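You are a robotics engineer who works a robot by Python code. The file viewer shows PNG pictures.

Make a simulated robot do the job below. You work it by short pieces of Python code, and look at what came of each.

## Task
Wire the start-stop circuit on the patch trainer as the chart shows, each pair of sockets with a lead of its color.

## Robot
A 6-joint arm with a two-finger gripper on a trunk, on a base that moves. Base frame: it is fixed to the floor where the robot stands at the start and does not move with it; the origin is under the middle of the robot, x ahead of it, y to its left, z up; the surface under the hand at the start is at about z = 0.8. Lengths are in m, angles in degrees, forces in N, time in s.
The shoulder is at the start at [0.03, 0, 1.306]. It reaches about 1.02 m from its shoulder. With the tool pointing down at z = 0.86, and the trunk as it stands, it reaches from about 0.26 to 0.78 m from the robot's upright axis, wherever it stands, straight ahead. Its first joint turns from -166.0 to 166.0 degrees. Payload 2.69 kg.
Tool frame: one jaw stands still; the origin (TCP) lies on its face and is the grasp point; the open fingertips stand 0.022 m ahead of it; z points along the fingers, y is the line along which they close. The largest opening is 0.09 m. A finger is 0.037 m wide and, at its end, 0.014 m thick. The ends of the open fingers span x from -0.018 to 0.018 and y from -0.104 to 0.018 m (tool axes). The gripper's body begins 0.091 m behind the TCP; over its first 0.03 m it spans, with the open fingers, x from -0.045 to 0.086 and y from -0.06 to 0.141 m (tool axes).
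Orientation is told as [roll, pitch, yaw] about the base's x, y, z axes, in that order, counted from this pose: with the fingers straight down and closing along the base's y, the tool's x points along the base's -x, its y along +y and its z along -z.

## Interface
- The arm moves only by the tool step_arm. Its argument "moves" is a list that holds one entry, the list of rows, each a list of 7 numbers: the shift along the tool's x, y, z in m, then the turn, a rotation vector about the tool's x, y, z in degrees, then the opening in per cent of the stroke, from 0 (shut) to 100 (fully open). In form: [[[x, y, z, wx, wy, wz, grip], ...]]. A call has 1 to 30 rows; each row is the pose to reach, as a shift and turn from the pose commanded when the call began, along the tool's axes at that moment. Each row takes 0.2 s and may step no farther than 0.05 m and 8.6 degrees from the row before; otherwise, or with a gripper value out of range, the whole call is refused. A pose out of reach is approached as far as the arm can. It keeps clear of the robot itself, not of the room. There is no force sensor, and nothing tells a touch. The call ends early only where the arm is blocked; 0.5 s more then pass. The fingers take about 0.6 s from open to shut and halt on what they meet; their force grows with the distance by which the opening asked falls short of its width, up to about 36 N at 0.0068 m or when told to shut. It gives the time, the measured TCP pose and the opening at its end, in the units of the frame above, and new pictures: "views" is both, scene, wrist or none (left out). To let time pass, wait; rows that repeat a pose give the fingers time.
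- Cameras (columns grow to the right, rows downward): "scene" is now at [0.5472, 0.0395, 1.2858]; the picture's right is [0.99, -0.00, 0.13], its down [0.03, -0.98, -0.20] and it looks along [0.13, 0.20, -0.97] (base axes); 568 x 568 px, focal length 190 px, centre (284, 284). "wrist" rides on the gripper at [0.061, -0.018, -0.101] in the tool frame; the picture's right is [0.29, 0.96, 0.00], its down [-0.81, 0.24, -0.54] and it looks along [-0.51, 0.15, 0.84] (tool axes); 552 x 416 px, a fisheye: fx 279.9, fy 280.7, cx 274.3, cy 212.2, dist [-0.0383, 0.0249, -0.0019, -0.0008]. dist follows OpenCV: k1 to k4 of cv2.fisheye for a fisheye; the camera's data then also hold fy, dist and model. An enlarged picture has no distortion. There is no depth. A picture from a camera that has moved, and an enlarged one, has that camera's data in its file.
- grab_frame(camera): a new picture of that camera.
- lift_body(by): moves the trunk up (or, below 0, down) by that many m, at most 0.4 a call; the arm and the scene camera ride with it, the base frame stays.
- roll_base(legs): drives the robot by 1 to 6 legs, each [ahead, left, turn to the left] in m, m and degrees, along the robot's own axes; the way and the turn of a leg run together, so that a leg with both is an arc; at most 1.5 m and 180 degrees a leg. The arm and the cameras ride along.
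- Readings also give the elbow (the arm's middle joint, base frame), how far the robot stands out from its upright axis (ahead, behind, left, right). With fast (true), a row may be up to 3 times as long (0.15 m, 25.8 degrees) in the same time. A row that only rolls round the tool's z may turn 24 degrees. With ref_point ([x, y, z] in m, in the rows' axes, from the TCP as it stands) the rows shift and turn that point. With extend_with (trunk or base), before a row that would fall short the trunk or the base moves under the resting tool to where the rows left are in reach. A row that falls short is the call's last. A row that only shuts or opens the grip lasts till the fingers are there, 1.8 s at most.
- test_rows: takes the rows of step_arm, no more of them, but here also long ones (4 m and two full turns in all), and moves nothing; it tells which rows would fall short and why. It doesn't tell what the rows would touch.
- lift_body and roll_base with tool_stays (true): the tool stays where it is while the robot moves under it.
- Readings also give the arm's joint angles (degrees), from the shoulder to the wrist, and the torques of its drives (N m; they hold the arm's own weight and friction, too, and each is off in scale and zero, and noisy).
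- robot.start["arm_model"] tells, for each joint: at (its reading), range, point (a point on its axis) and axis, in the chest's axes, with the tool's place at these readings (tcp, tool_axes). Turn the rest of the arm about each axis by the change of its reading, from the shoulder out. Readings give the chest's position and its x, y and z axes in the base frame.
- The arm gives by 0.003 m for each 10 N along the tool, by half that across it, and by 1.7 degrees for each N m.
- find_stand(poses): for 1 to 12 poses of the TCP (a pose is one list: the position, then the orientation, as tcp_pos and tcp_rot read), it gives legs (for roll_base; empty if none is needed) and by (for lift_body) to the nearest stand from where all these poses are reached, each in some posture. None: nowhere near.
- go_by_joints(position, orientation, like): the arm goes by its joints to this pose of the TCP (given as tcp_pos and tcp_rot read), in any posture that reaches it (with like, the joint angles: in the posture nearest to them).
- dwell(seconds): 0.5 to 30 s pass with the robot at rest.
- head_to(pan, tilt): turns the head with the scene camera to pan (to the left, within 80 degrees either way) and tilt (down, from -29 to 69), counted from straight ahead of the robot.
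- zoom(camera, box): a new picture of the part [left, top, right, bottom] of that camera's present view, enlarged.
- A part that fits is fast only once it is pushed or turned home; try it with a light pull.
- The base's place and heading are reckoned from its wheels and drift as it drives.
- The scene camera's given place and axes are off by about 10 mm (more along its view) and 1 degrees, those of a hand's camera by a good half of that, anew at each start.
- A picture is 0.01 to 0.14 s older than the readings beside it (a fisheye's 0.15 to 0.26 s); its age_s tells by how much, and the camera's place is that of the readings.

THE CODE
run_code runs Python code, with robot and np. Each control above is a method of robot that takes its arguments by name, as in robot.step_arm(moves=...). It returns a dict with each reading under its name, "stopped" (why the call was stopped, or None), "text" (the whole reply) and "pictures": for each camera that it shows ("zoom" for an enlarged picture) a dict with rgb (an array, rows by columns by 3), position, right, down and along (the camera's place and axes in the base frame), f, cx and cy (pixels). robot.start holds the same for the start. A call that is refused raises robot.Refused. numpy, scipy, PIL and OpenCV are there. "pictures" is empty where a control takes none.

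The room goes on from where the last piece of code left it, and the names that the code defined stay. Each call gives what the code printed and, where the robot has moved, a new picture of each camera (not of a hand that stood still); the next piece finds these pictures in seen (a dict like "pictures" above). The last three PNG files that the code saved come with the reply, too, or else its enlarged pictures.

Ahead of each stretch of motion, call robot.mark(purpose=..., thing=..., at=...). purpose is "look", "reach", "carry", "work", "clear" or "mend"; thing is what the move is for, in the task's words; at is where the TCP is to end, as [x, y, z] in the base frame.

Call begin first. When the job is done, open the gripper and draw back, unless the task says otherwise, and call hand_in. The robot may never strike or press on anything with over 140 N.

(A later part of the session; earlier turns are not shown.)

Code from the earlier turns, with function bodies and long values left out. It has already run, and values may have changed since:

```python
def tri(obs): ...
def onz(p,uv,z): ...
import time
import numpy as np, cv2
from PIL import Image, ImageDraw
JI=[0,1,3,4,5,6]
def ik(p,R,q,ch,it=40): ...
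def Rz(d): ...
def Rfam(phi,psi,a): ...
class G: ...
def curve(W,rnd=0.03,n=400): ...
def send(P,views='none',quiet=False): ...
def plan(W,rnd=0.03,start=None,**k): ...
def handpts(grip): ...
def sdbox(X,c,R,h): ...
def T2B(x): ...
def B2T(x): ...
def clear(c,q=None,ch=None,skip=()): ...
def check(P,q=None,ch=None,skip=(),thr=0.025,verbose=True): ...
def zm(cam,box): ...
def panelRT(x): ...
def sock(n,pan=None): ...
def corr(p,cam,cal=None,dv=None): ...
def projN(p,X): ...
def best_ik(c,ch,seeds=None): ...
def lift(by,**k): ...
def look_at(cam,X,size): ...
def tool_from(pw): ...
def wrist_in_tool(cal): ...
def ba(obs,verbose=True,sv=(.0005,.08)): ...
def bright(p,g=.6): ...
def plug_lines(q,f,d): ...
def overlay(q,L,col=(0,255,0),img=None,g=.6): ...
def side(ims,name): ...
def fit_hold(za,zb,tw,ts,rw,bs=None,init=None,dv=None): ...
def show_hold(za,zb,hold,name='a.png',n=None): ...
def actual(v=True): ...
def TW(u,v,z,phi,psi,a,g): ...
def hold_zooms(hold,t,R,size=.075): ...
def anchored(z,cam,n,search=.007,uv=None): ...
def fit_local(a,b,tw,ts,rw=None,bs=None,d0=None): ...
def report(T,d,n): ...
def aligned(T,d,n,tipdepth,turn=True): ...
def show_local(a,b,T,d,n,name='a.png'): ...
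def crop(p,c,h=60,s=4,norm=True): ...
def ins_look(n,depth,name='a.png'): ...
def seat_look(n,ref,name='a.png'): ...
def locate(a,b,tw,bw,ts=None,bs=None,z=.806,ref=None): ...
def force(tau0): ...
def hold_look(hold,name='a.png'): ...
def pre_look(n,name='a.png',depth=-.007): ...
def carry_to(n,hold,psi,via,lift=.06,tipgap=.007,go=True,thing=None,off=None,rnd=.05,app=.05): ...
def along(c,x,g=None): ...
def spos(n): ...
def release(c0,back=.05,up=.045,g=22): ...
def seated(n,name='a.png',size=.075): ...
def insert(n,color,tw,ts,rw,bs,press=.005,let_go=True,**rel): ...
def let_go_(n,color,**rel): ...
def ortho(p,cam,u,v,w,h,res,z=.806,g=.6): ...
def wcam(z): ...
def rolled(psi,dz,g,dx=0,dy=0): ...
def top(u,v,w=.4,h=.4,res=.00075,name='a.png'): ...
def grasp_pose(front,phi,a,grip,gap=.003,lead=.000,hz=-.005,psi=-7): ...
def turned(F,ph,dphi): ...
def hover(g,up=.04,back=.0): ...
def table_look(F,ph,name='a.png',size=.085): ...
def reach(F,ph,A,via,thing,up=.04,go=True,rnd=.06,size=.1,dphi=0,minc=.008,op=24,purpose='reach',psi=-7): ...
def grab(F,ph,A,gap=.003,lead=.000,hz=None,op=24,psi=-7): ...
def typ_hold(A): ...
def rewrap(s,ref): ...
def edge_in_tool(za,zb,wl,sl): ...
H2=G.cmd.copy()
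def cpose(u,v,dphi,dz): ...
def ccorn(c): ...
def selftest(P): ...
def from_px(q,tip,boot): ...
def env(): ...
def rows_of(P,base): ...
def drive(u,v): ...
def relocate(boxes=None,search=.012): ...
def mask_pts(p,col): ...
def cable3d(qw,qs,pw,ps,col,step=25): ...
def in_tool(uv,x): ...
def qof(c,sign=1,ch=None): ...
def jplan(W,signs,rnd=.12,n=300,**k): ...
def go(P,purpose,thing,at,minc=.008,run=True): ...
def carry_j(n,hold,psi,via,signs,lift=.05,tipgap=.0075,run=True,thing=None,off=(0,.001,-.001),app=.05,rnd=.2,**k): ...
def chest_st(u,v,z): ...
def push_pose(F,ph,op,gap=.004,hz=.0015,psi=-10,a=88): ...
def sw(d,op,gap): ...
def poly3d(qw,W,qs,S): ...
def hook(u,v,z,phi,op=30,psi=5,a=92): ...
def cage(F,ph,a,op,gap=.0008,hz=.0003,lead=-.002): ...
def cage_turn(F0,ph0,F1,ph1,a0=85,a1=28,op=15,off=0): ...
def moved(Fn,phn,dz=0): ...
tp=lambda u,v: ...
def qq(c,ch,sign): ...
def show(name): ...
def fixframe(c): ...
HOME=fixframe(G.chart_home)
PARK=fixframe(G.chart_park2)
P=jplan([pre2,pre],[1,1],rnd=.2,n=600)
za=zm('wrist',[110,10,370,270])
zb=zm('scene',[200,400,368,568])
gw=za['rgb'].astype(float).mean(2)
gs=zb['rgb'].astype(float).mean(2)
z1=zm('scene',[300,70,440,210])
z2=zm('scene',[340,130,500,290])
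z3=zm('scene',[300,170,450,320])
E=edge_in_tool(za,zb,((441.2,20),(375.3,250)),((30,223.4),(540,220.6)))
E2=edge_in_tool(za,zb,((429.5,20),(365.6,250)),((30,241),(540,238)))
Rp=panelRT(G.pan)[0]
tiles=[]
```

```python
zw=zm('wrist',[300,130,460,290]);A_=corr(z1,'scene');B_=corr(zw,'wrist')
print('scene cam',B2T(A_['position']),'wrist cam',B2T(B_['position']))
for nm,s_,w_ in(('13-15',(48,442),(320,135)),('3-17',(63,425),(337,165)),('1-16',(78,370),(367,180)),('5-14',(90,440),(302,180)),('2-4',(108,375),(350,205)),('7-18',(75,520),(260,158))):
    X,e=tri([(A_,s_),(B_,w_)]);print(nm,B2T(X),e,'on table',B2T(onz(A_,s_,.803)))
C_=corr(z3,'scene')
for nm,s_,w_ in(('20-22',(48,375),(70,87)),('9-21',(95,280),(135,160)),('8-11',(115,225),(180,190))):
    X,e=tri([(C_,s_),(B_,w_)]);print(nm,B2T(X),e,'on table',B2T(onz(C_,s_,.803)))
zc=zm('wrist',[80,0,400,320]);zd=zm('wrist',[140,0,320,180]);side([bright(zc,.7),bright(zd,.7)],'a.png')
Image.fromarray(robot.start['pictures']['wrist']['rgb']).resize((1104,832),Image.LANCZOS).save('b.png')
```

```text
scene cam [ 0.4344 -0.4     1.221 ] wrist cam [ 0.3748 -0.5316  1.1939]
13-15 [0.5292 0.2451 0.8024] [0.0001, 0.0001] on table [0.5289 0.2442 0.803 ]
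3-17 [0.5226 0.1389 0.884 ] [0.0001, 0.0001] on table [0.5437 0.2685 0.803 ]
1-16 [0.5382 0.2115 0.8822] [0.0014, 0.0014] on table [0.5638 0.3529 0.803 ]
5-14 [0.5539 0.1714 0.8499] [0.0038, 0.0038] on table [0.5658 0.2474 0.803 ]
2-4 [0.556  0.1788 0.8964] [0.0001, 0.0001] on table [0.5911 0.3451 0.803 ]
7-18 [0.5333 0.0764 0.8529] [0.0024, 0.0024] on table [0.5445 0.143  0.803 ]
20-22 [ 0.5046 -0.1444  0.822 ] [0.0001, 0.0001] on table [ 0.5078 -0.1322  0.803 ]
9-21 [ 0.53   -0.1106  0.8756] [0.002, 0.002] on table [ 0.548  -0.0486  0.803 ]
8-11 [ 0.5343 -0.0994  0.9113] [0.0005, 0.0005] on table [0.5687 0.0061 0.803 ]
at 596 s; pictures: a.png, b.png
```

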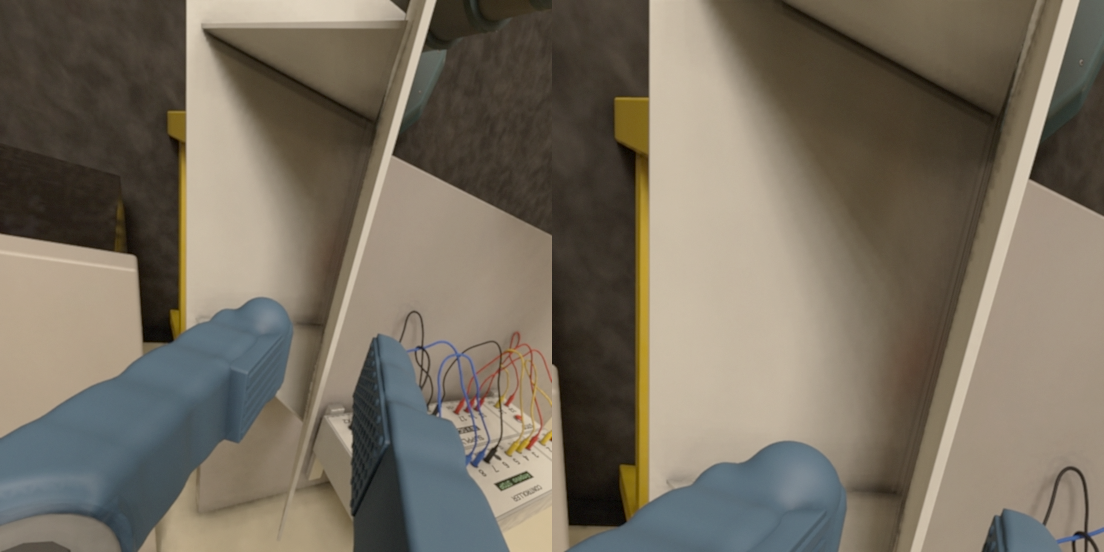

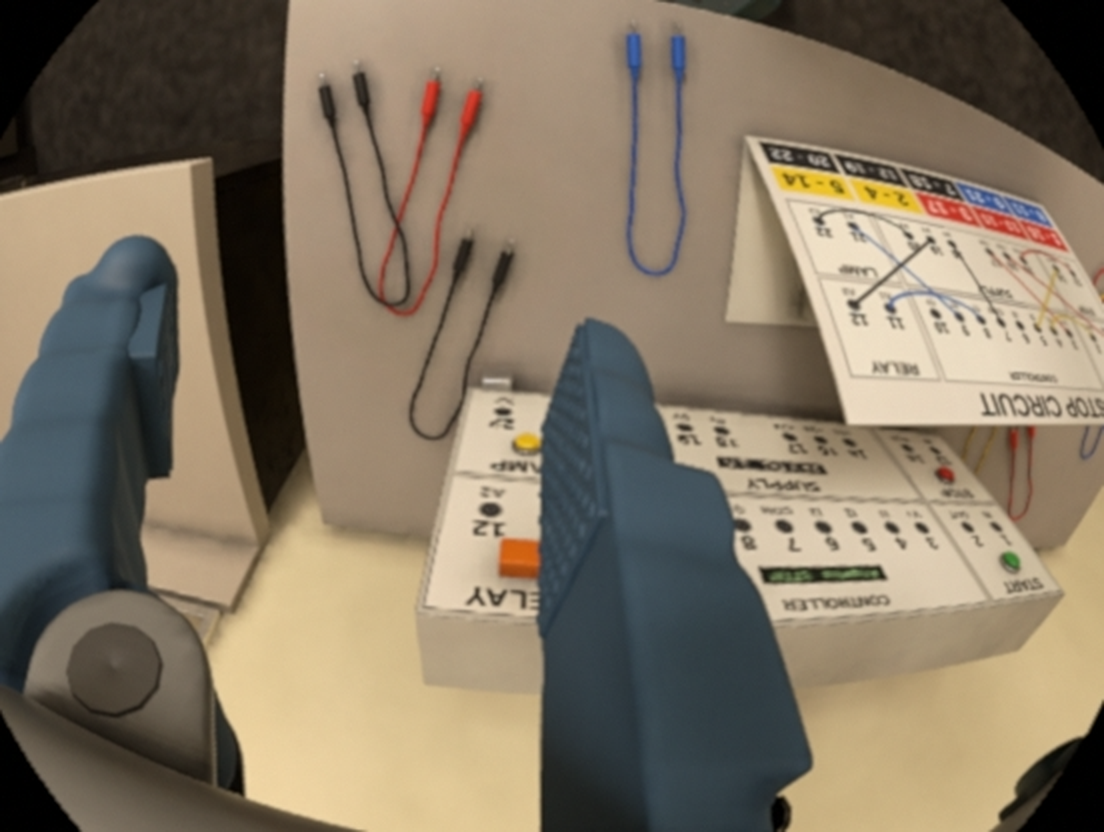

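```python
Rg=Rfam(*G.cmd[3:6]);dy=E[1][1]+.0008;dz=E[1][2]+.02
g=G.cmd.copy();g[:3]+=Rg@[0,dy,dz];g[6]=22
m=G.cmd.copy();m[:3]+=Rg@[0,dy+.005,dz-.012];m[6]=26
Pg=plan([m,g],rnd=.006,v=.025);check(Pg,skip=('chart',));print(selftest(Pg),'grip',B2T(g[:3]),'park',B2T(PARK[:3]))
GR=g.copy();GR[6]=0
DZ=GR[2]-PARK[2];print('DZ',DZ)
def cp(u,v,dphi,dz):
    c=cpose(u,v,dphi,dz);c[2]=GR[2]+dz;return c
def plate(c):
    K=ccorn(c);K[:,2]+=-(GR[2]-H2[2]);t=np.linspace(0,1,15)[:,None]
    return np.vstack([K[a]*(1-t)+K[b]*t for a,b in((0,1),(1,3),(3,2),(2,0))]),K
def ufront(v,z): return np.where((v>-.235)&(v<.315),np.interp(z,[.80,.88,.94,1.0,1.02,1.03],[.50,.505,.555,.61,.66,.70]),.715)
ch_=ccorn(HOME)[:4].mean(0);print('home centre',ch_,'park centre',ccorn(GR)[:4].mean(0))
dph=HOME[3]-H2[3];print(dph)
c_up=GR.copy();c_up[2]+=.07
W=[c_up,cp(.375,-.35,-160,.13),cp(.36,-.22,-110,.13),cp(.365,0,-88,.09),cp(.375,ch_[1]-.01,dph,.03),cp(.385,ch_[1]-.012,dph,.008)]
Pc=plan(W,rnd=.035,start=GR,v=.04,w=7)
Q,w,me,mm=check(Pc,q=ik(GR[:3],Rfam(*GR[3:6]),G.q,G.ch)[0],skip=('chart',),thr=.08)
for c,q in zip(Pc,Q):
    X,K=plate(c);print(np.round(K[:4].mean(0),3),round(c[3]-G.th),np.round(q[JI]),'loops %.3f trunk %.3f'%((ufront(X[:,1],X[:,2])-X[:,0]).min(),np.hypot(X[:,0],X[:,1]+.01).min()),'vmin %.2f'%X[X[:,0]>.5,1].min() if (X[:,0]>.5).any() else '')
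```

```text
rows 6 ikerr 0.0000 margin 29 maxdq 3 qend [ 41.  57.  72.  18.  77. -62.] min elbow 65 min|j6| 77
  near: 
True grip [ 0.4331 -0.4322  1.0451] park [ 0.4331 -0.4303  1.0463]
DZ -0.001238836837406554
home centre [0.5151 0.2009 0.803 ] park centre [ 0.428  -0.3919  0.8018]
-84.26337561786852
rows 25 ikerr 0.0000 margin 28 maxdq 5 qend [-35.  44.  99.   9.  67. -79.] min elbow 72 min|j6| 67
  near: 
[ 0.428 -0.392  0.812] 180 [ 41.  56.  72.  18.  78. -61.] loops 0.074 trunk 0.358 vmin -0.49
[ 0.426 -0.39   0.841] 181 [ 41.  54.  72.  18.  80. -61.] loops 0.074 trunk 0.357 vmin -0.49
[ 0.416 -0.382  0.879] 185 [ 41.  50.  73.  16.  84. -63.] loops 0.078 trunk 0.353 vmin -0.47
[ 0.398 -0.368  0.903] 192 [ 39.  46.  76.  13.  85. -67.] loops -0.063 trunk 0.350 vmin -0.44
[ 0.383 -0.353  0.92 ] 199 [ 38.  43.  79.  11.  87. -72.] loops -0.028 trunk 0.353 vmin -0.41
[ 0.374 -0.336  0.928] 205 [ 36.  41.  82.   8.  87. -76.] loops -0.015 trunk 0.359 vmin -0.37
[ 0.369 -0.317  0.93 ] 212 [ 33.  39.  85.   6.  86. -80.] loops -0.018 trunk 0.361 vmin -0.33
[ 0.367 -0.299  0.93 ] 219 [ 31.  38.  88.   4.  85. -83.] loops -0.037 trunk 0.360 vmin -0.30
[ 0.364 -0.281  0.93 ] 226 [ 28.  36.  91.   2.  84. -86.] loops -0.035 trunk 0.354 vmin -0.26
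[ 0.362 -0.264  0.93 ] 233 [ 24.  35.  93.   0.  83. -89.] loops -0.021 trunk 0.346 vmin -0.22
[ 0.361 -0.246  0.93 ] 240 [ 21.  33.  96.  -2.  81. -92.] loops -0.005 trunk 0.334 vmin -0.19
[ 0.36  -0.225  0.929] 247 [ 17.  32.  99.  -3.  80. -95.] loops 0.013 trunk 0.319 vmin -0.12
[ 0.36  -0.192  0.925] 253 [ 12.  30. 103.  -4.  78. -95.] loops 0.027 trunk 0.302 vmin -0.05
[ 0.361 -0.156  0.918] 257 [  8.  29. 106.  -3.  76. -95.] loops 0.034 trunk 0.288 vmin 0.03
[ 0.362 -0.12   0.912] 261 [  3.  29. 108.  -3.  74. -94.] loops 0.040 trunk 0.278 
[ 0.362 -0.083  0.905] 264 [ -3.  28. 110.  -2.  72. -92.] loops 0.046 trunk 0.272 
[ 0.363 -0.047  0.898] 268 [ -8.  29. 111.  -1.  71. -91.] loops 0.052 trunk 0.268 
[ 0.365 -0.011  0.891] 271 [-13.  29. 111.   0.  70. -90.] loops 0.050 trunk 0.268 
[0.366 0.026 0.881] 273 [-18.  31. 111.   2.  69. -88.] loops 0.033 trunk 0.272 
[0.368 0.063 0.87 ] 274 [-22.  33. 110.   4.  69. -86.] loops 0.026 trunk 0.276 
[0.37  0.1   0.858] 275 [-26.  35. 108.   5.  68. -83.] loops 0.020 trunk 0.282 
[0.372 0.137 0.846] 275 [-30.  37. 105.   7.  68. -81.] loops 0.015 trunk 0.288 
[0.377 0.169 0.831] 276 [-33.  40. 102.   9.  68. -80.] loops 0.007 trunk 0.297 
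[0.382 0.184 0.815] 276 [-35.  43. 100.   9.  67. -79.] loops -0.000 trunk 0.304 vmin -0.02
[0.385 0.189 0.808] 276 [-35.  44.  99.   9.  67. -79.] loops -0.004 trunk 0.308 vmin -0.01
at 596 s; pictures: scene, wrist
```

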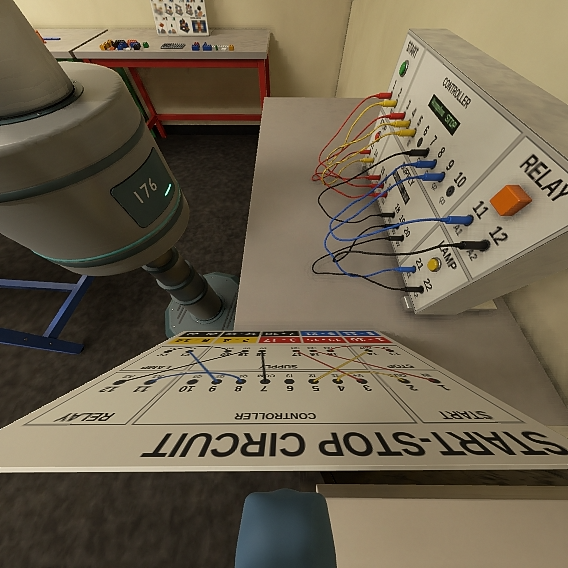

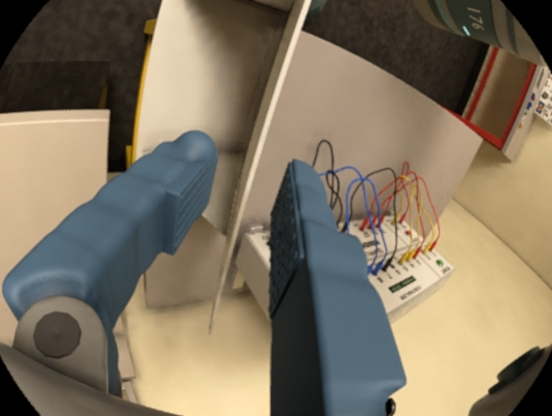

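```python
def carry_plan(GR):
    c_up=GR.copy();c_up[2]+=.045
    W=[c_up,cp(.335,-.39,-177,.12),cp(.31,-.35,-145,.145),cp(.325,-.24,-110,.14),cp(.362,-.02,-90,.10),cp(.372,ch_[1]-.015,dph,.035),cp(.385,ch_[1]-.007,dph,.008)]
    return plan(W,rnd=.035,start=GR,v=.04,w=7)
Pc=carry_plan(GR)
Q,w,me,mm=check(Pc,q=ik(GR[:3],Rfam(*GR[3:6]),G.q,G.ch)[0],skip=('chart',),thr=.08)
for c,q in zip(Pc,Q):
    X,K=plate(c);print(np.round(K[:4].mean(0),3),round(c[3]-G.th),np.round(q[JI]),'loops %.3f trunk %.3f'%((ufront(X[:,1],X[:,2])-X[:,0]).min(),np.hypot(X[:,0],X[:,1]+.01).min()),'vmin %.2f'%X[X[:,0]>.5,1].min() if (X[:,0]>.5).any() else '')
print(selftest(np.vstack([Pg,Pc])))
```

```text
rows 27 ikerr 0.0000 margin 29 maxdq 5 qend [-36.  45.  99.  10.  67. -79.] min elbow 72 min|j6| 67
  near: 
[ 0.426 -0.392  0.812] 180 [ 41.  56.  72.  18.  78. -62.] loops 0.075 trunk 0.357 vmin -0.49
[ 0.417 -0.392  0.841] 181 [ 42.  53.  74.  18.  80. -62.] loops 0.084 trunk 0.352 vmin -0.49
[ 0.392 -0.391  0.872] 182 [ 43.  49.  77.  17.  81. -63.] loops 0.107 trunk 0.340 vmin -0.48
[ 0.362 -0.39   0.899] 183 [ 45.  45.  80.  15.  83. -66.] loops 0.135 trunk 0.328 vmin -0.48
[ 0.334 -0.383  0.921] 189 [ 46.  41.  83.  12.  84. -70.] loops 0.156 trunk 0.328 vmin -0.45
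[ 0.325 -0.373  0.929] 196 [ 44.  40.  84.   9.  86. -75.] loops 0.042 trunk 0.341 vmin -0.42
[ 0.319 -0.365  0.935] 203 [ 42.  39.  85.   7.  86. -79.] loops 0.056 trunk 0.354 vmin -0.38
[ 0.315 -0.356  0.94 ] 210 [ 40.  37.  87.   4.  86. -83.] loops 0.069 trunk 0.360 vmin -0.35
[ 0.312 -0.343  0.943] 217 [ 38.  36.  89.   2.  86. -87.] loops 0.067 trunk 0.357 vmin -0.31
[ 0.312 -0.324  0.944] 224 [ 35.  34.  92.  -0.  85. -90.] loops 0.044 trunk 0.346 vmin -0.27
[ 0.315 -0.302  0.943] 231 [ 31.  32.  95.  -2.  83. -93.] loops 0.033 trunk 0.332 vmin -0.22
[ 0.318 -0.28   0.942] 238 [ 27.  31.  99.  -3.  81. -95.] loops 0.043 trunk 0.317 vmin -0.15
[ 0.322 -0.257  0.941] 244 [ 23.  29. 102.  -5.  80. -97.] loops 0.055 trunk 0.300 vmin -0.11
[ 0.327 -0.226  0.937] 251 [ 18.  28. 105.  -6.  78. -98.] loops 0.065 trunk 0.283 
[ 0.333 -0.19   0.931] 255 [ 13.  27. 108.  -5.  76. -97.] loops 0.066 trunk 0.272 
[ 0.339 -0.153  0.924] 258 [  8.  26. 110.  -4.  75. -96.] loops 0.066 trunk 0.265 
[ 0.345 -0.117  0.918] 262 [  2.  26. 111.  -3.  73. -94.] loops 0.065 trunk 0.260 
[ 0.351 -0.081  0.911] 265 [ -3.  27. 112.  -2.  72. -93.] loops 0.065 trunk 0.260 
[ 0.357 -0.044  0.904] 268 [ -8.  28. 112.  -1.  71. -91.] loops 0.064 trunk 0.262 
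[ 0.362 -0.007  0.895] 270 [-13.  29. 112.   0.  71. -89.] loops 0.057 trunk 0.265 
[0.364 0.03  0.884] 272 [-18.  30. 111.   2.  70. -87.] loops 0.041 trunk 0.269 
[0.366 0.067 0.872] 273 [-22.  32. 110.   4.  69. -85.] loops 0.031 trunk 0.273 
[0.368 0.105 0.861] 274 [-27.  35. 108.   6.  68. -83.] loops 0.024 trunk 0.279 
[0.37  0.142 0.848] 275 [-31.  37. 105.   8.  68. -81.] loops 0.018 trunk 0.286 
[0.376 0.173 0.831] 276 [-34.  41. 102.   9.  68. -79.] loops 0.009 trunk 0.296 
[0.382 0.188 0.815] 276 [-35.  43. 100.   9.  67. -79.] loops 0.000 trunk 0.305 vmin -0.01
[0.385 0.194 0.808] 276 [-36.  45.  99.  10.  67. -79.] loops -0.004 trunk 0.309 vmin -0.01
True
at 596 s; pictures: scene, wrist
```

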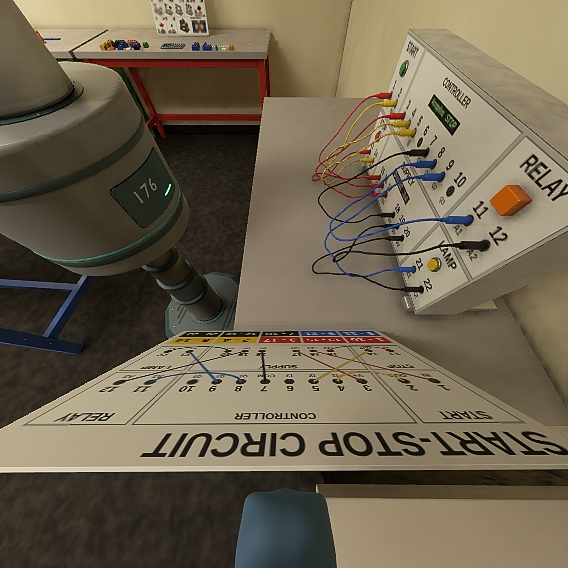

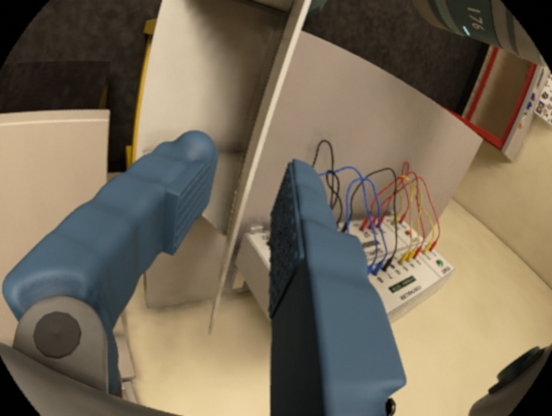

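```python
robot.mark(purpose='reach',thing='chart',at=[float(x) for x in g[:3]])
send(np.vstack([Pg,[GR]]));time.sleep(.4);G.fr_t=None;tG,RG=actual();tauG=np.array(G.st['joint torques'])
print('true TCP at grip',B2T(tG),G.st['opening'],tauG)
za=zm('wrist',[140,60,400,320]);side([bright(za,.8)],'a.png')
```

```text
t 599.1 tcp [ 0.5092 -0.3426  1.0473] err mm [2.1 3.  2.2] deg [-0.39 -0.08  0.16] open 0.0028 q [ 41.  56.  73.  18.  76. -62.] chest z 1.2699 stop None
true-cmd mm [1.4 2.8 2.3] deg [-0.35 -0.11  0.2 ]
true TCP at grip [ 0.435  -0.4297  1.0474] 0.0028 [ -0.02 -32.72  -0.8  -10.33   0.54   1.35   0.05]
at 599 s; pictures: scene, wrist, a.png
```

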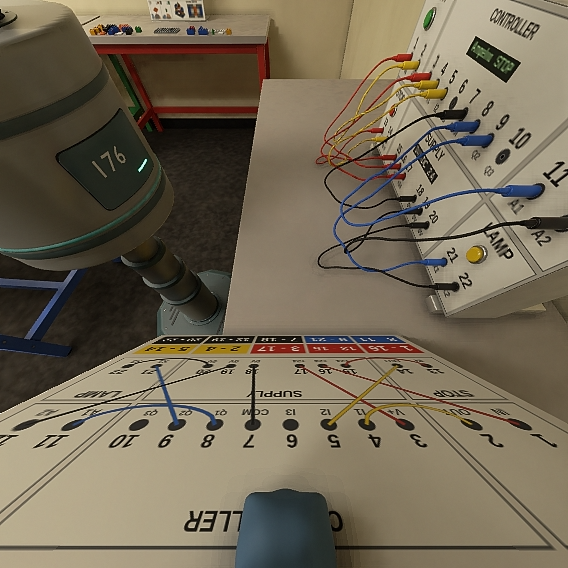

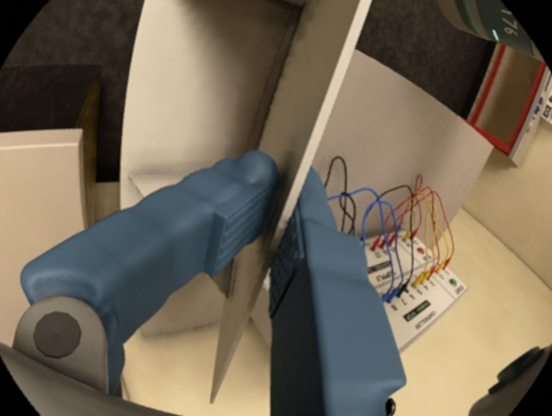

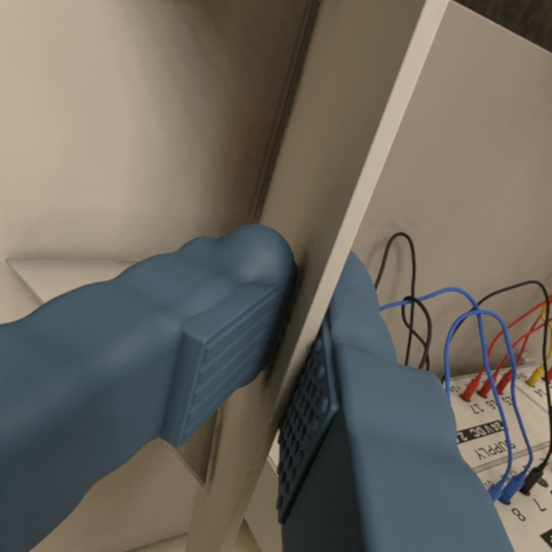

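```python
REFs=robot.grab_frame(camera='scene')['pictures']['scene'];REFw=robot.grab_frame(camera='wrist')['pictures']['wrist'];G.chart=None
FINAL=cp(ch_[0]-.024,ch_[1]-.002,dph,0)
go(Pc,'carry','chart',FINAL)
time.sleep(.5);G.fr_t=None;t_,R_=actual();print(B2T(t_),G.st['opening'],G.st['joint torques'])
```

```text
rows 27 ikerr 0.0000 margin 29 maxdq 5 qend [-36.  44.  99.  10.  67. -79.] min elbow 72 min|j6| 67
  near: 
t 605.1 tcp [0.379  0.2825 1.0517] err mm [-1.4  5.5 -1.4] deg [ 0.27 -0.54  0.16] open 0.0028 q [-36.  44. 100.  10.  66. -79.] chest z 1.27 stop None
true-cmd mm [-2.4  5.2  0. ] deg [ 0.26 -0.52  0.09]
true-cmd mm [-2.4  5.2  0. ] deg [ 0.26 -0.52  0.09]
[0.4232 0.2087 1.0531] 0.0028 [0.18, -27.84, -0.79, -8.71, 0.28, 1.44, 0.03]
at 605 s; pictures: scene, wrist
```

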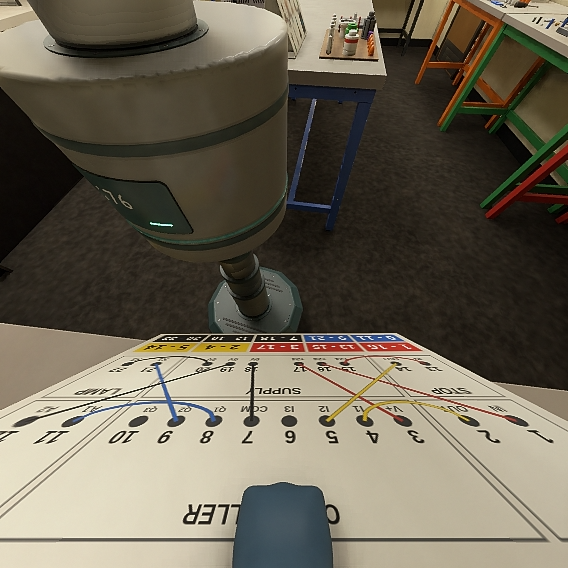

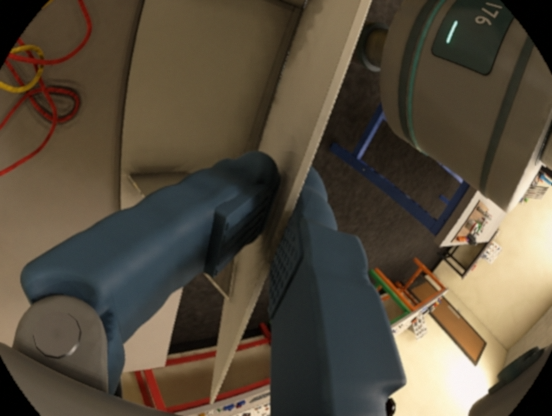

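```python
KB=np.array([T2B(k) for k in ccorn(GR)]);KB[:,:2]+=(tG-GR[:3])[:2]*0;KB[:4,2]=.8
KT=(KB-tG)@RG
def corners_now():
    G.fr_t=None;t,R=actual(False);return np.array([B2T(t+R@k) for k in KT])
print(corners_now())
za=zm('wrist',[0,0,260,260]);w_=robot.grab_frame(camera='wrist')['pictures']['wrist']
side([bright(za,.7),np.array(Image.fromarray(((REFw['rgb'].astype(int)+w_['rgb'])//2).astype(np.uint8)[:276,100:376]).resize((552,552)))],'a.png')
q=corr(za,'wrist')
print(projN(q,np.array([T2B(k) for k in corners_now()[:4]])))
```

```text
[[ 0.3142 -0.0239  0.805 ]
 [ 0.2682  0.3996  0.8055]
 [ 0.5061 -0.003   0.8057]
 [ 0.4601  0.4205  0.8062]
 [ 0.4184  0.4257  1.0641]
 [ 0.4648 -0.0011  1.0627]]
[[542.8278 177.8961]
 [456.1174 495.8573]
 [315.197  -55.7969]
 [342.7796 505.5839]]
at 605 s; pictures: a.png
```

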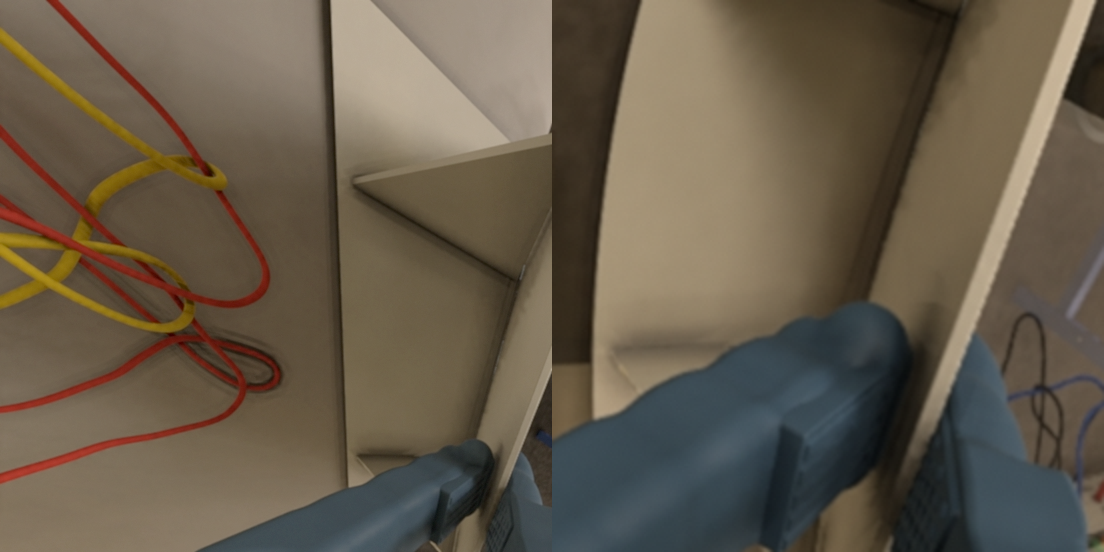

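```python
uu=Rz(G.th)[:,0];vv=Rz(G.th)[:,1]
c1=G.cmd.copy();c1[:3]+=uu*.02;c1[2]-=.005
c2=G.cmd.copy();c2[:3]+=uu*.06;c2[2]-=.0052
P=plan([c1,c2],rnd=.008,v=.014);tau1=np.array(G.st['joint torques'])
check(P,thr=.05);assert selftest(P)
robot.mark(purpose='carry',thing='chart',at=[float(x) for x in FINAL[:3]])
send(P);time.sleep(.5);print(corners_now(),force(tau1))
za=zm('wrist',[0,0,260,260]);side([bright(za,.7)],'a.png')
```

```text
rows 7 ikerr 0.0000 margin 42 maxdq 3 qend [-33.  50.  87.   8.  73. -80.] min elbow 87 min|j6| 67
  near: 
t 607.8 tcp [0.4412 0.2912 1.0474] err mm [ 1.9  3.  -0.5] deg [-0.17 -0.47  0.16] open 0.0028 q [-34.  50.  87.   8.  73. -79.] chest z 1.27 stop None
[[ 0.3768 -0.0288  0.8037]
 [ 0.3307  0.3947  0.8006]
 [ 0.5687 -0.0079  0.8038]
 [ 0.5226  0.4156  0.8006]
 [ 0.4815  0.423   1.0586]
 [ 0.528  -0.0037  1.0609]] [1.5448 0.6015 3.6512]
at 608 s; pictures: scene, wrist, a.png
```

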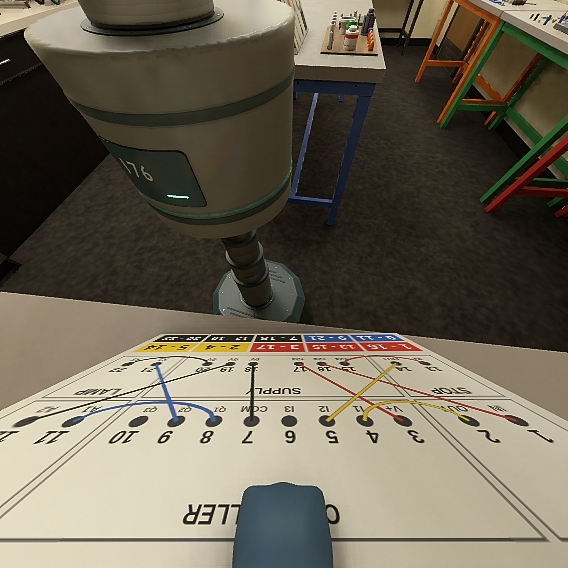

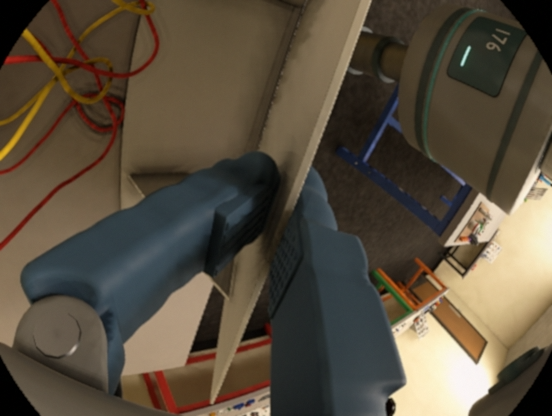

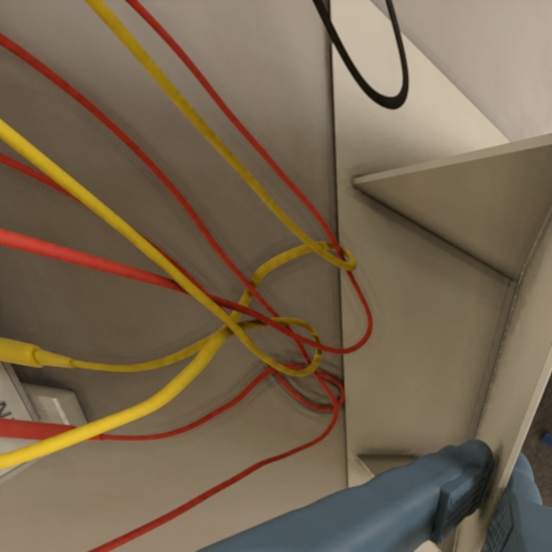

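```python
c1=G.cmd.copy();c1[:3]+=uu*.006;c1[2]-=.0015
c2=G.cmd.copy();c2[:3]+=uu*.039+vv*.004;c2[2]-=.0018
P=plan([c1,c2],rnd=.003,v=.012)
check(P,thr=.06);assert selftest(P)
robot.mark(purpose='carry',thing='chart',at=[float(x) for x in c2[:3]])
send(P);time.sleep(.5);K=corners_now();print(K,K[:4].mean(0),'home',ch_,force(tau1))
za=zm('wrist',[0,0,260,260]);zb=zm('wrist',[60,60,180,180]);side([bright(za,.7),bright(zb,.7)],'a.png')
```

```text
rows 6 ikerr 0.0000 margin 37 maxdq 3 qend [-32.  55.  77.   7.  78. -80.] min elbow 77 min|j6| 73
  near: 
t 609.2 tcp [0.4777 0.3025 1.0479] err mm [0.8 3.1 1.8] deg [ 0.06 -0.19  0.36] open 0.0028 q [-33.  54.  78.   7.  78. -79.] chest z 1.27 stop None
[[ 0.4144 -0.0251  0.7985]
 [ 0.3664  0.3982  0.7977]
 [ 0.6062 -0.0034  0.798 ]
 [ 0.5582  0.4199  0.7973]
 [ 0.518   0.4258  1.0554]
 [ 0.5663 -0.0007  1.0552]] [0.4863 0.1974 0.7979] home [0.5151 0.2009 0.803 ] [4.3197 0.5292 4.168 ]
at 609 s; pictures: scene, wrist, a.png
```

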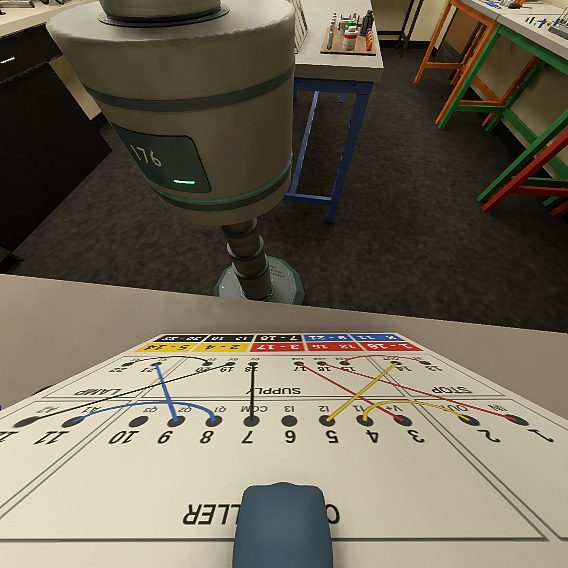

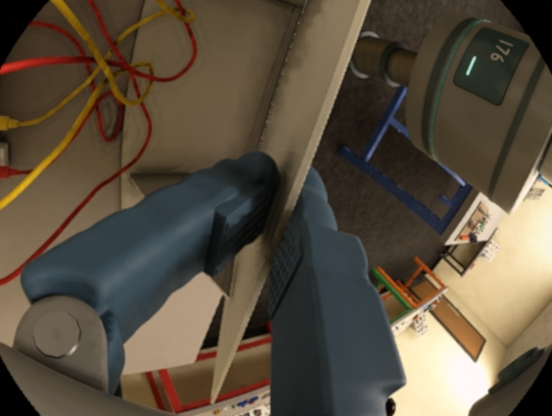

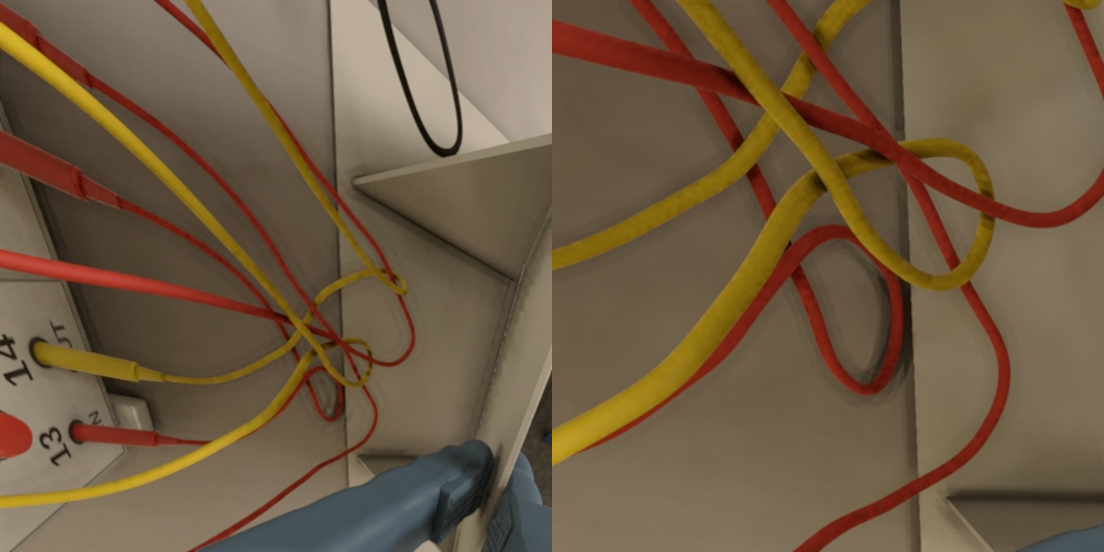

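```python
def B2T0(x):
    x=fixframe(np.r_[x,0,0,0,0])[:3];return B2T(x)
S0c=corr(robot.start['pictures']['scene'],'scene');Sn=corr(robot.grab_frame(camera='scene')['pictures']['scene'],'scene')
a0=[B2T0(onz(S0c,uv,.803)) for uv in((211,312.5),(177,163))];e0=[B2T0(onz(S0c,uv,.8)) for uv in((178,549),(139,26))]
a1=[B2T(onz(Sn,uv,.803)) for uv in((159,333.3),(393,333.3))];e1=[B2T(onz(Sn,uv,.8)) for uv in((0,274),(567,335))]
print('start foot',np.array(a0),'edge',np.array(e0));print('now foot',np.array(a1),'edge',np.array(e1))
print('shift',np.mean(a1,0)-np.mean(a0,0),'turn',np.degrees(np.arctan2(*(a1[1]-a1[0])[1::-1])-np.arctan2(*(a0[1]-a0[0])[1::-1])))
im0=Image.fromarray(robot.start['pictures']['scene']['rgb']).crop((130,140,310,330)).resize((540,570),Image.LANCZOS)
side([np.array(im0),bright(zm('scene',[130,220,430,520]),.9)],'a.png')
```

```text
start foot [[ 0.4362 -0.0225  0.803 ]
 [ 0.3954  0.4034  0.803 ]] edge [[ 0.3226 -0.4598  0.8   ]
 [ 0.3241  0.9277  0.8   ]]
now foot [[ 0.4068 -0.0346  0.803 ]
 [ 0.3584  0.3884  0.803 ]] edge [[ 0.3228 -0.4343  0.8   ]
 [ 0.3248  0.7025  0.8   ]]
shift [-0.0332 -0.0135  0.    ] turn 1.045764220436018
at 609 s; pictures: a.png
```

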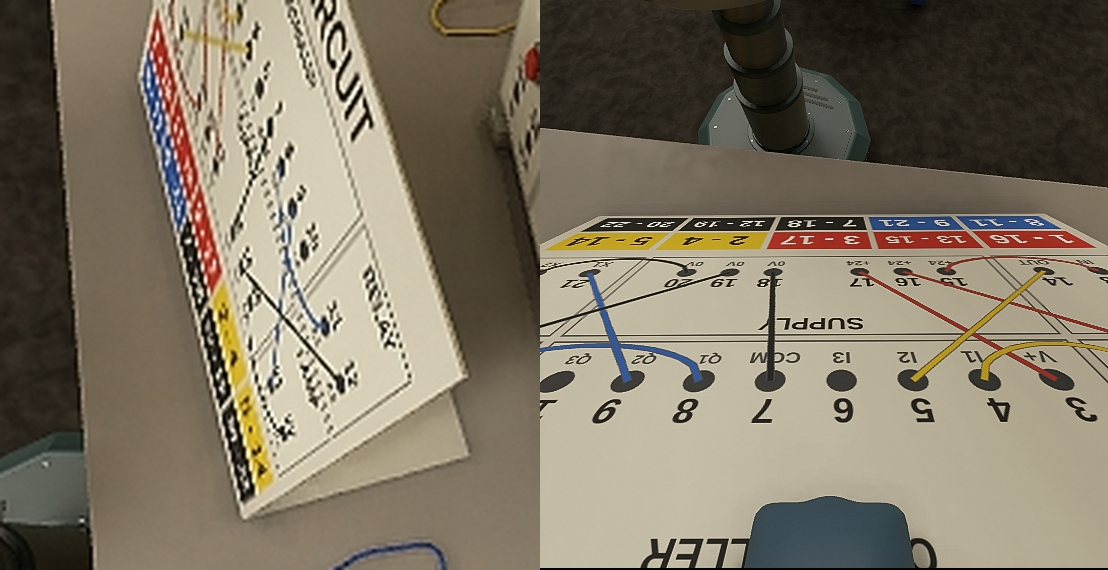

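```python
c1=G.cmd.copy();c1[:3]+=uu*.015+vv*.007;c1[2]+=.0008
P1=plan([c1],v=.01)
Rg=Rfam(*c1[3:6]);c2=c1.copy();c2[6]=25
c3=c2.copy();c3[:3]+=Rg@[0,.009,-.012]
c4=c2.copy();c4[:3]+=Rg@[0,.011,-.085];c4[6]=35
c5=TW(.50,.13,1.22,c1[3]-G.th-6,-3,90,60)
P2=np.vstack([[c2],plan([c3,c4,c5],start=c2,rnd=.012,v=.04)])
Q,w,me,mm=check(np.vstack([P1,P2]),thr=.08);print(selftest(np.vstack([P1,P2])))
# clearance of the retreat from the chart
G.chart=(np.array([.557,.217,1.056]),6.4)
for c in P2: 
    cl=clear(c);print(np.round(B2T(c[:3]),3),np.round(c[3:]),round(min(v for k,v in cl.items() if k[1]=='chart'),3))
G.chart=None
assert me<1e-3 and mm>2 and selftest(np.vstack([P1,P2]))
robot.mark(purpose='carry',thing='chart',at=[float(x) for x in c1[:3]])
send(P1);time.sleep(.4);K=corners_now();print(K,K[:4].mean(0)-ch_)
Sn=corr(robot.grab_frame(camera='scene')['pictures']['scene'],'scene')
a1=[B2T(onz(Sn,uv,.803)) for uv in((159,333.3),(393,333.3))];print('shift',np.mean(a1,0)-np.mean(a0,0))
```

```text
rows 15 ikerr 0.0000 margin 25 maxdq 12 qend [-28.  20. 105.   1.  58. -75.] min elbow 65 min|j6| 58
  near: body/panel 56@4, mov/p3 57@5, mov/p2 60@5, mov/panel 64@8, body/START 66@4, mov/START 67@5, rear/panel 68@4, mov/p1 76@5, mov/p4 76@5, rear/START 77@4
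True
[0.539 0.214 1.047] [287. -31.  90.  25.] 0.007
[0.539 0.214 1.056] [287. -31.  90.  25.] 0.003
[0.546 0.215 1.078] [287. -31.  90.  28.] 0.0
[0.563 0.217 1.109] [287. -31.  90.  32.] 0.027
[0.562 0.205 1.139] [286. -27.  90.  39.] 0.054
[0.544 0.184 1.162] [285. -20.  90.  45.] 0.071
[0.527 0.162 1.185] [283. -13.  90.  51.] 0.094
[0.512 0.145 1.204] [282.  -8.  90.  56.] 0.116
[0.503 0.134 1.216] [281.  -4.  90.  59.] 0.131
[0.5  0.13 1.22] [281.  -3.  90.  60.] 0.136
t 610.5 tcp [0.492  0.3125 1.0474] err mm [1.7 3.5 0.5] deg [ 0.06 -0.19  0.26] open 0.0028 q [-33.  56.  73.   7.  80. -79.] chest z 1.2701 stop None
[[ 0.4311 -0.017   0.8   ]
 [ 0.3836  0.4063  0.7995]
 [ 0.6229  0.0045  0.7998]
 [ 0.5754  0.4279  0.7993]
 [ 0.5348  0.4336  1.0574]
 [ 0.5828  0.0071  1.057 ]] [-0.0119  0.0045 -0.0034]
shift [-0.0166 -0.0066  0.    ]
at 611 s; pictures: scene, wrist
```

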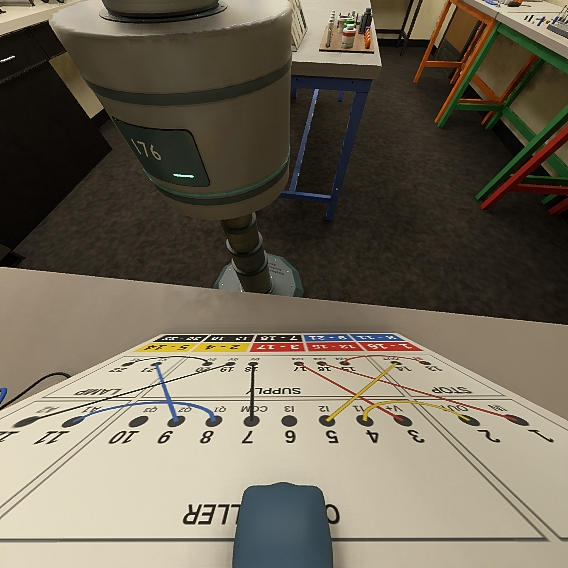

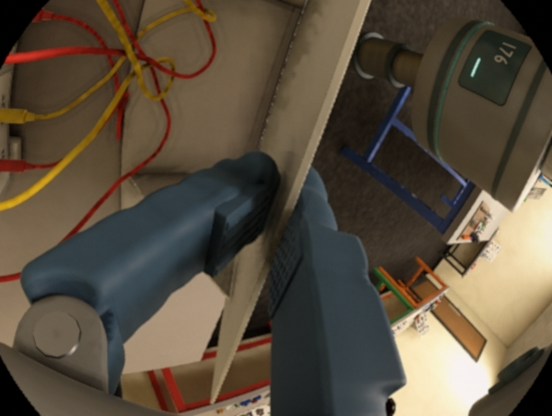

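```python
Rg=Rfam(*c1[3:6]);box=(c1[:3]+Rg@[0,-.0015,-.02+.149],Rg,np.array([.215,.0015,.149]))
C=curve([c2,c3,c4,c5],.012)[::8];d=[]
for c in list(P2)+list(C[3:]):
    R=Rfam(*c[3:6]);hp=handpts(c[6]);d.append([float(sdbox(hp[k][:,:3]@R.T+c[:3],*box).min()) for k in('fix','mov')])
print(np.round(d[:len(P2)],3).tolist(),np.min(d[1:],0))
assert np.min(d[1:])>.003
robot.mark(purpose='clear',thing='chart',at=[float(x) for x in c5[:3]])
send(P2);time.sleep(.6);G.fr_t=None;actual()
```

```text
[[-0.0, 0.019], [0.004, 0.016], [0.009, 0.013], [0.026, 0.029], [0.055, 0.051], [0.079, 0.067], [0.105, 0.089], [0.127, 0.111], [0.14, 0.125], [0.146, 0.131]] [0.0042 0.0124]
t 613.3 tcp [0.4691 0.2227 1.2199] err mm [ 1.   3.5 -0.1] deg [-0.08 -0.12  0.16] open 0.0532 q [-28.  20. 105.   1.  58. -74.] chest z 1.2698 stop None
true-cmd mm [-1.6  3.8  0.1] deg [-0.12 -0.    0.25]
at 613 s; pictures: scene, wrist
```

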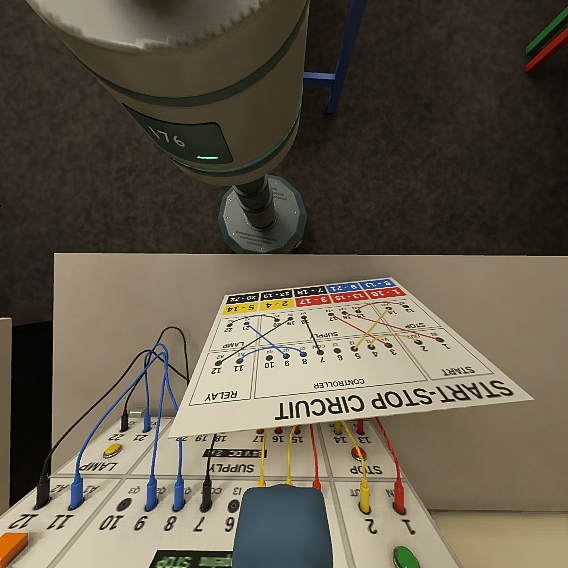

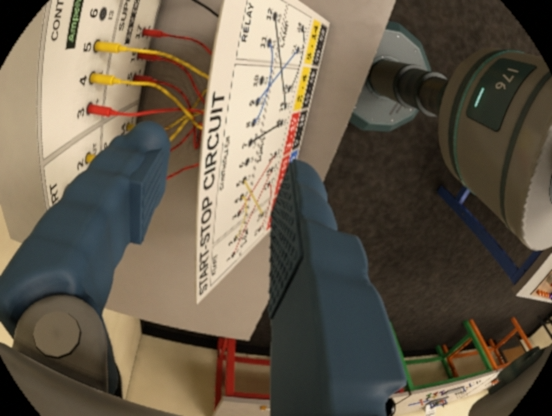

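```python
Rp=panelRT(G.pan)[0];tiles=[]
for n in sorted(G.done):
    cam='wrist' if n in(3,4,5,15,16,17) else 'scene'
    X=sock(n)-Rp[:,0]*.012;z=look_at(cam,X,.05);q=corr(z,cam);uv=projN(q,X)[0]
    s=.028/np.linalg.norm(X-q['position'])*q['f']
    im=Image.fromarray(bright(z,.7)).crop((uv[0]-s,uv[1]-s,uv[0]+s,uv[1]+s)).resize((250,250),Image.LANCZOS);ImageDraw.Draw(im).text((4,4),str(n),fill=(0,0,255));tiles.append(np.array(im))
Image.fromarray(np.vstack([np.hstack(tiles[i:i+5]) for i in range(0,20,5)])).save('a.png')
side([bright(zm('scene',[20,290,290,560]),.75),bright(zm('scene',[200,260,470,530]),.75)],'b.png')
Sn=corr(robot.grab_frame(camera='scene')['pictures']['scene'],'scene')
a1=[B2T(onz(Sn,uv,.803)) for uv in((225,289.5),(391,277.5))];print(np.array(a1),'shift',np.mean(a1,0)-np.mean(a0,0))
print('ridge',[B2T(onz(Sn,uv,1.056)) for uv in((171,436),(533,400))],'at start',[B2T0(onz(S0c,uv,1.056)) for uv in((285,265),(207,18))])
print('table corner',B2T(onz(Sn,(54,253),.8)))
```

```text
[[ 0.4121 -0.0188  0.803 ]
 [ 0.3789  0.3997  0.803 ]] shift [-0.0203 -0.      0.    ]
ridge [array([ 0.5811, -0.002 ,  1.056 ]), array([0.5337, 0.4275, 1.056 ])] at start [array([ 0.5885, -0.005 ,  1.056 ]), array([0.5425, 0.4277, 1.056 ])]
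table corner [ 0.322  -0.4591  0.8   ]
at 613 s; pictures: a.png, b.png
```

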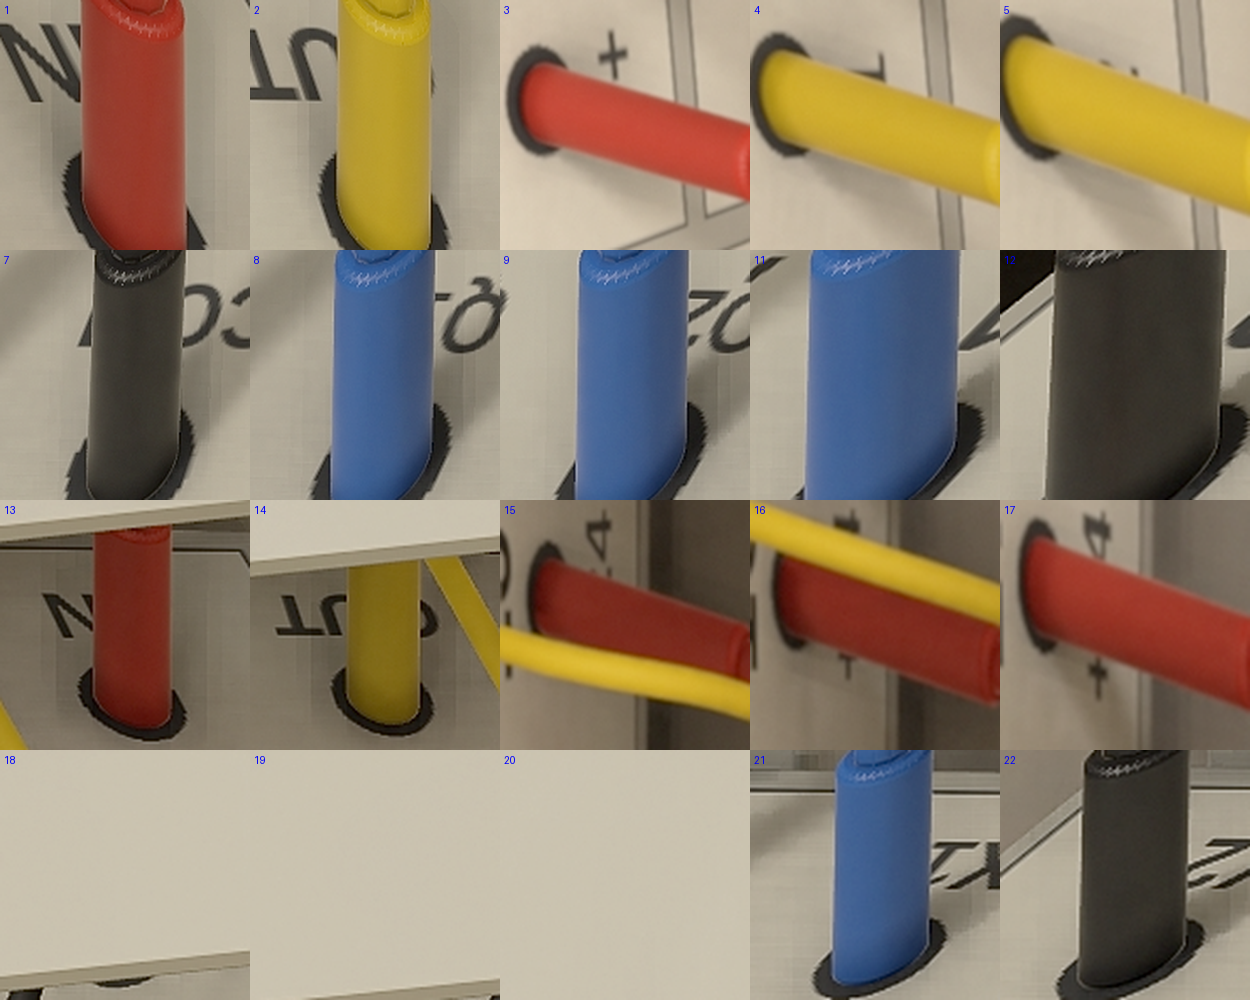

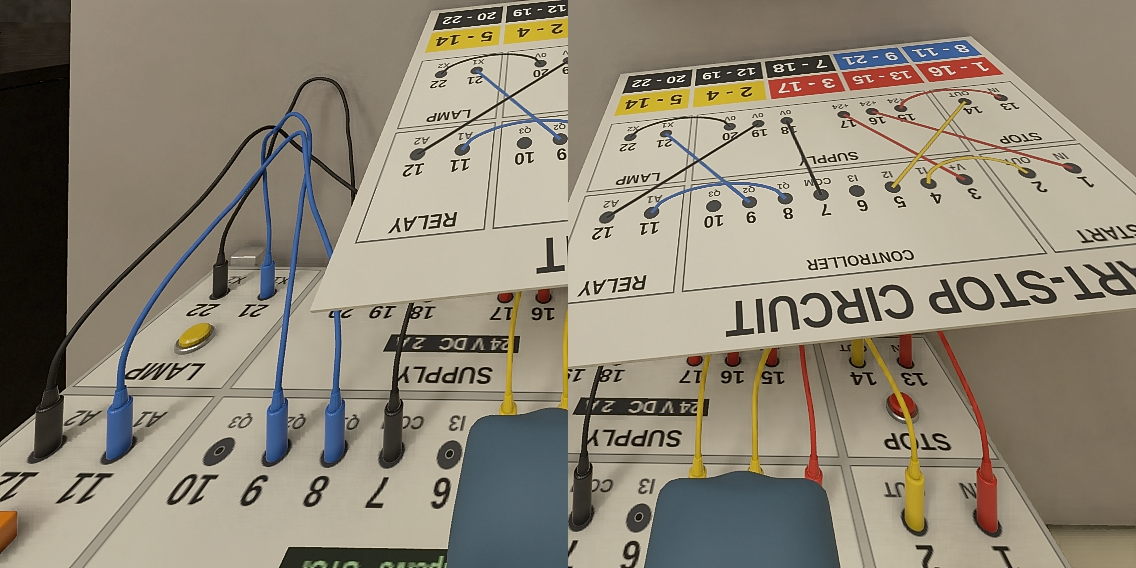

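Request:
hand_in()

```text
Handed in.
```

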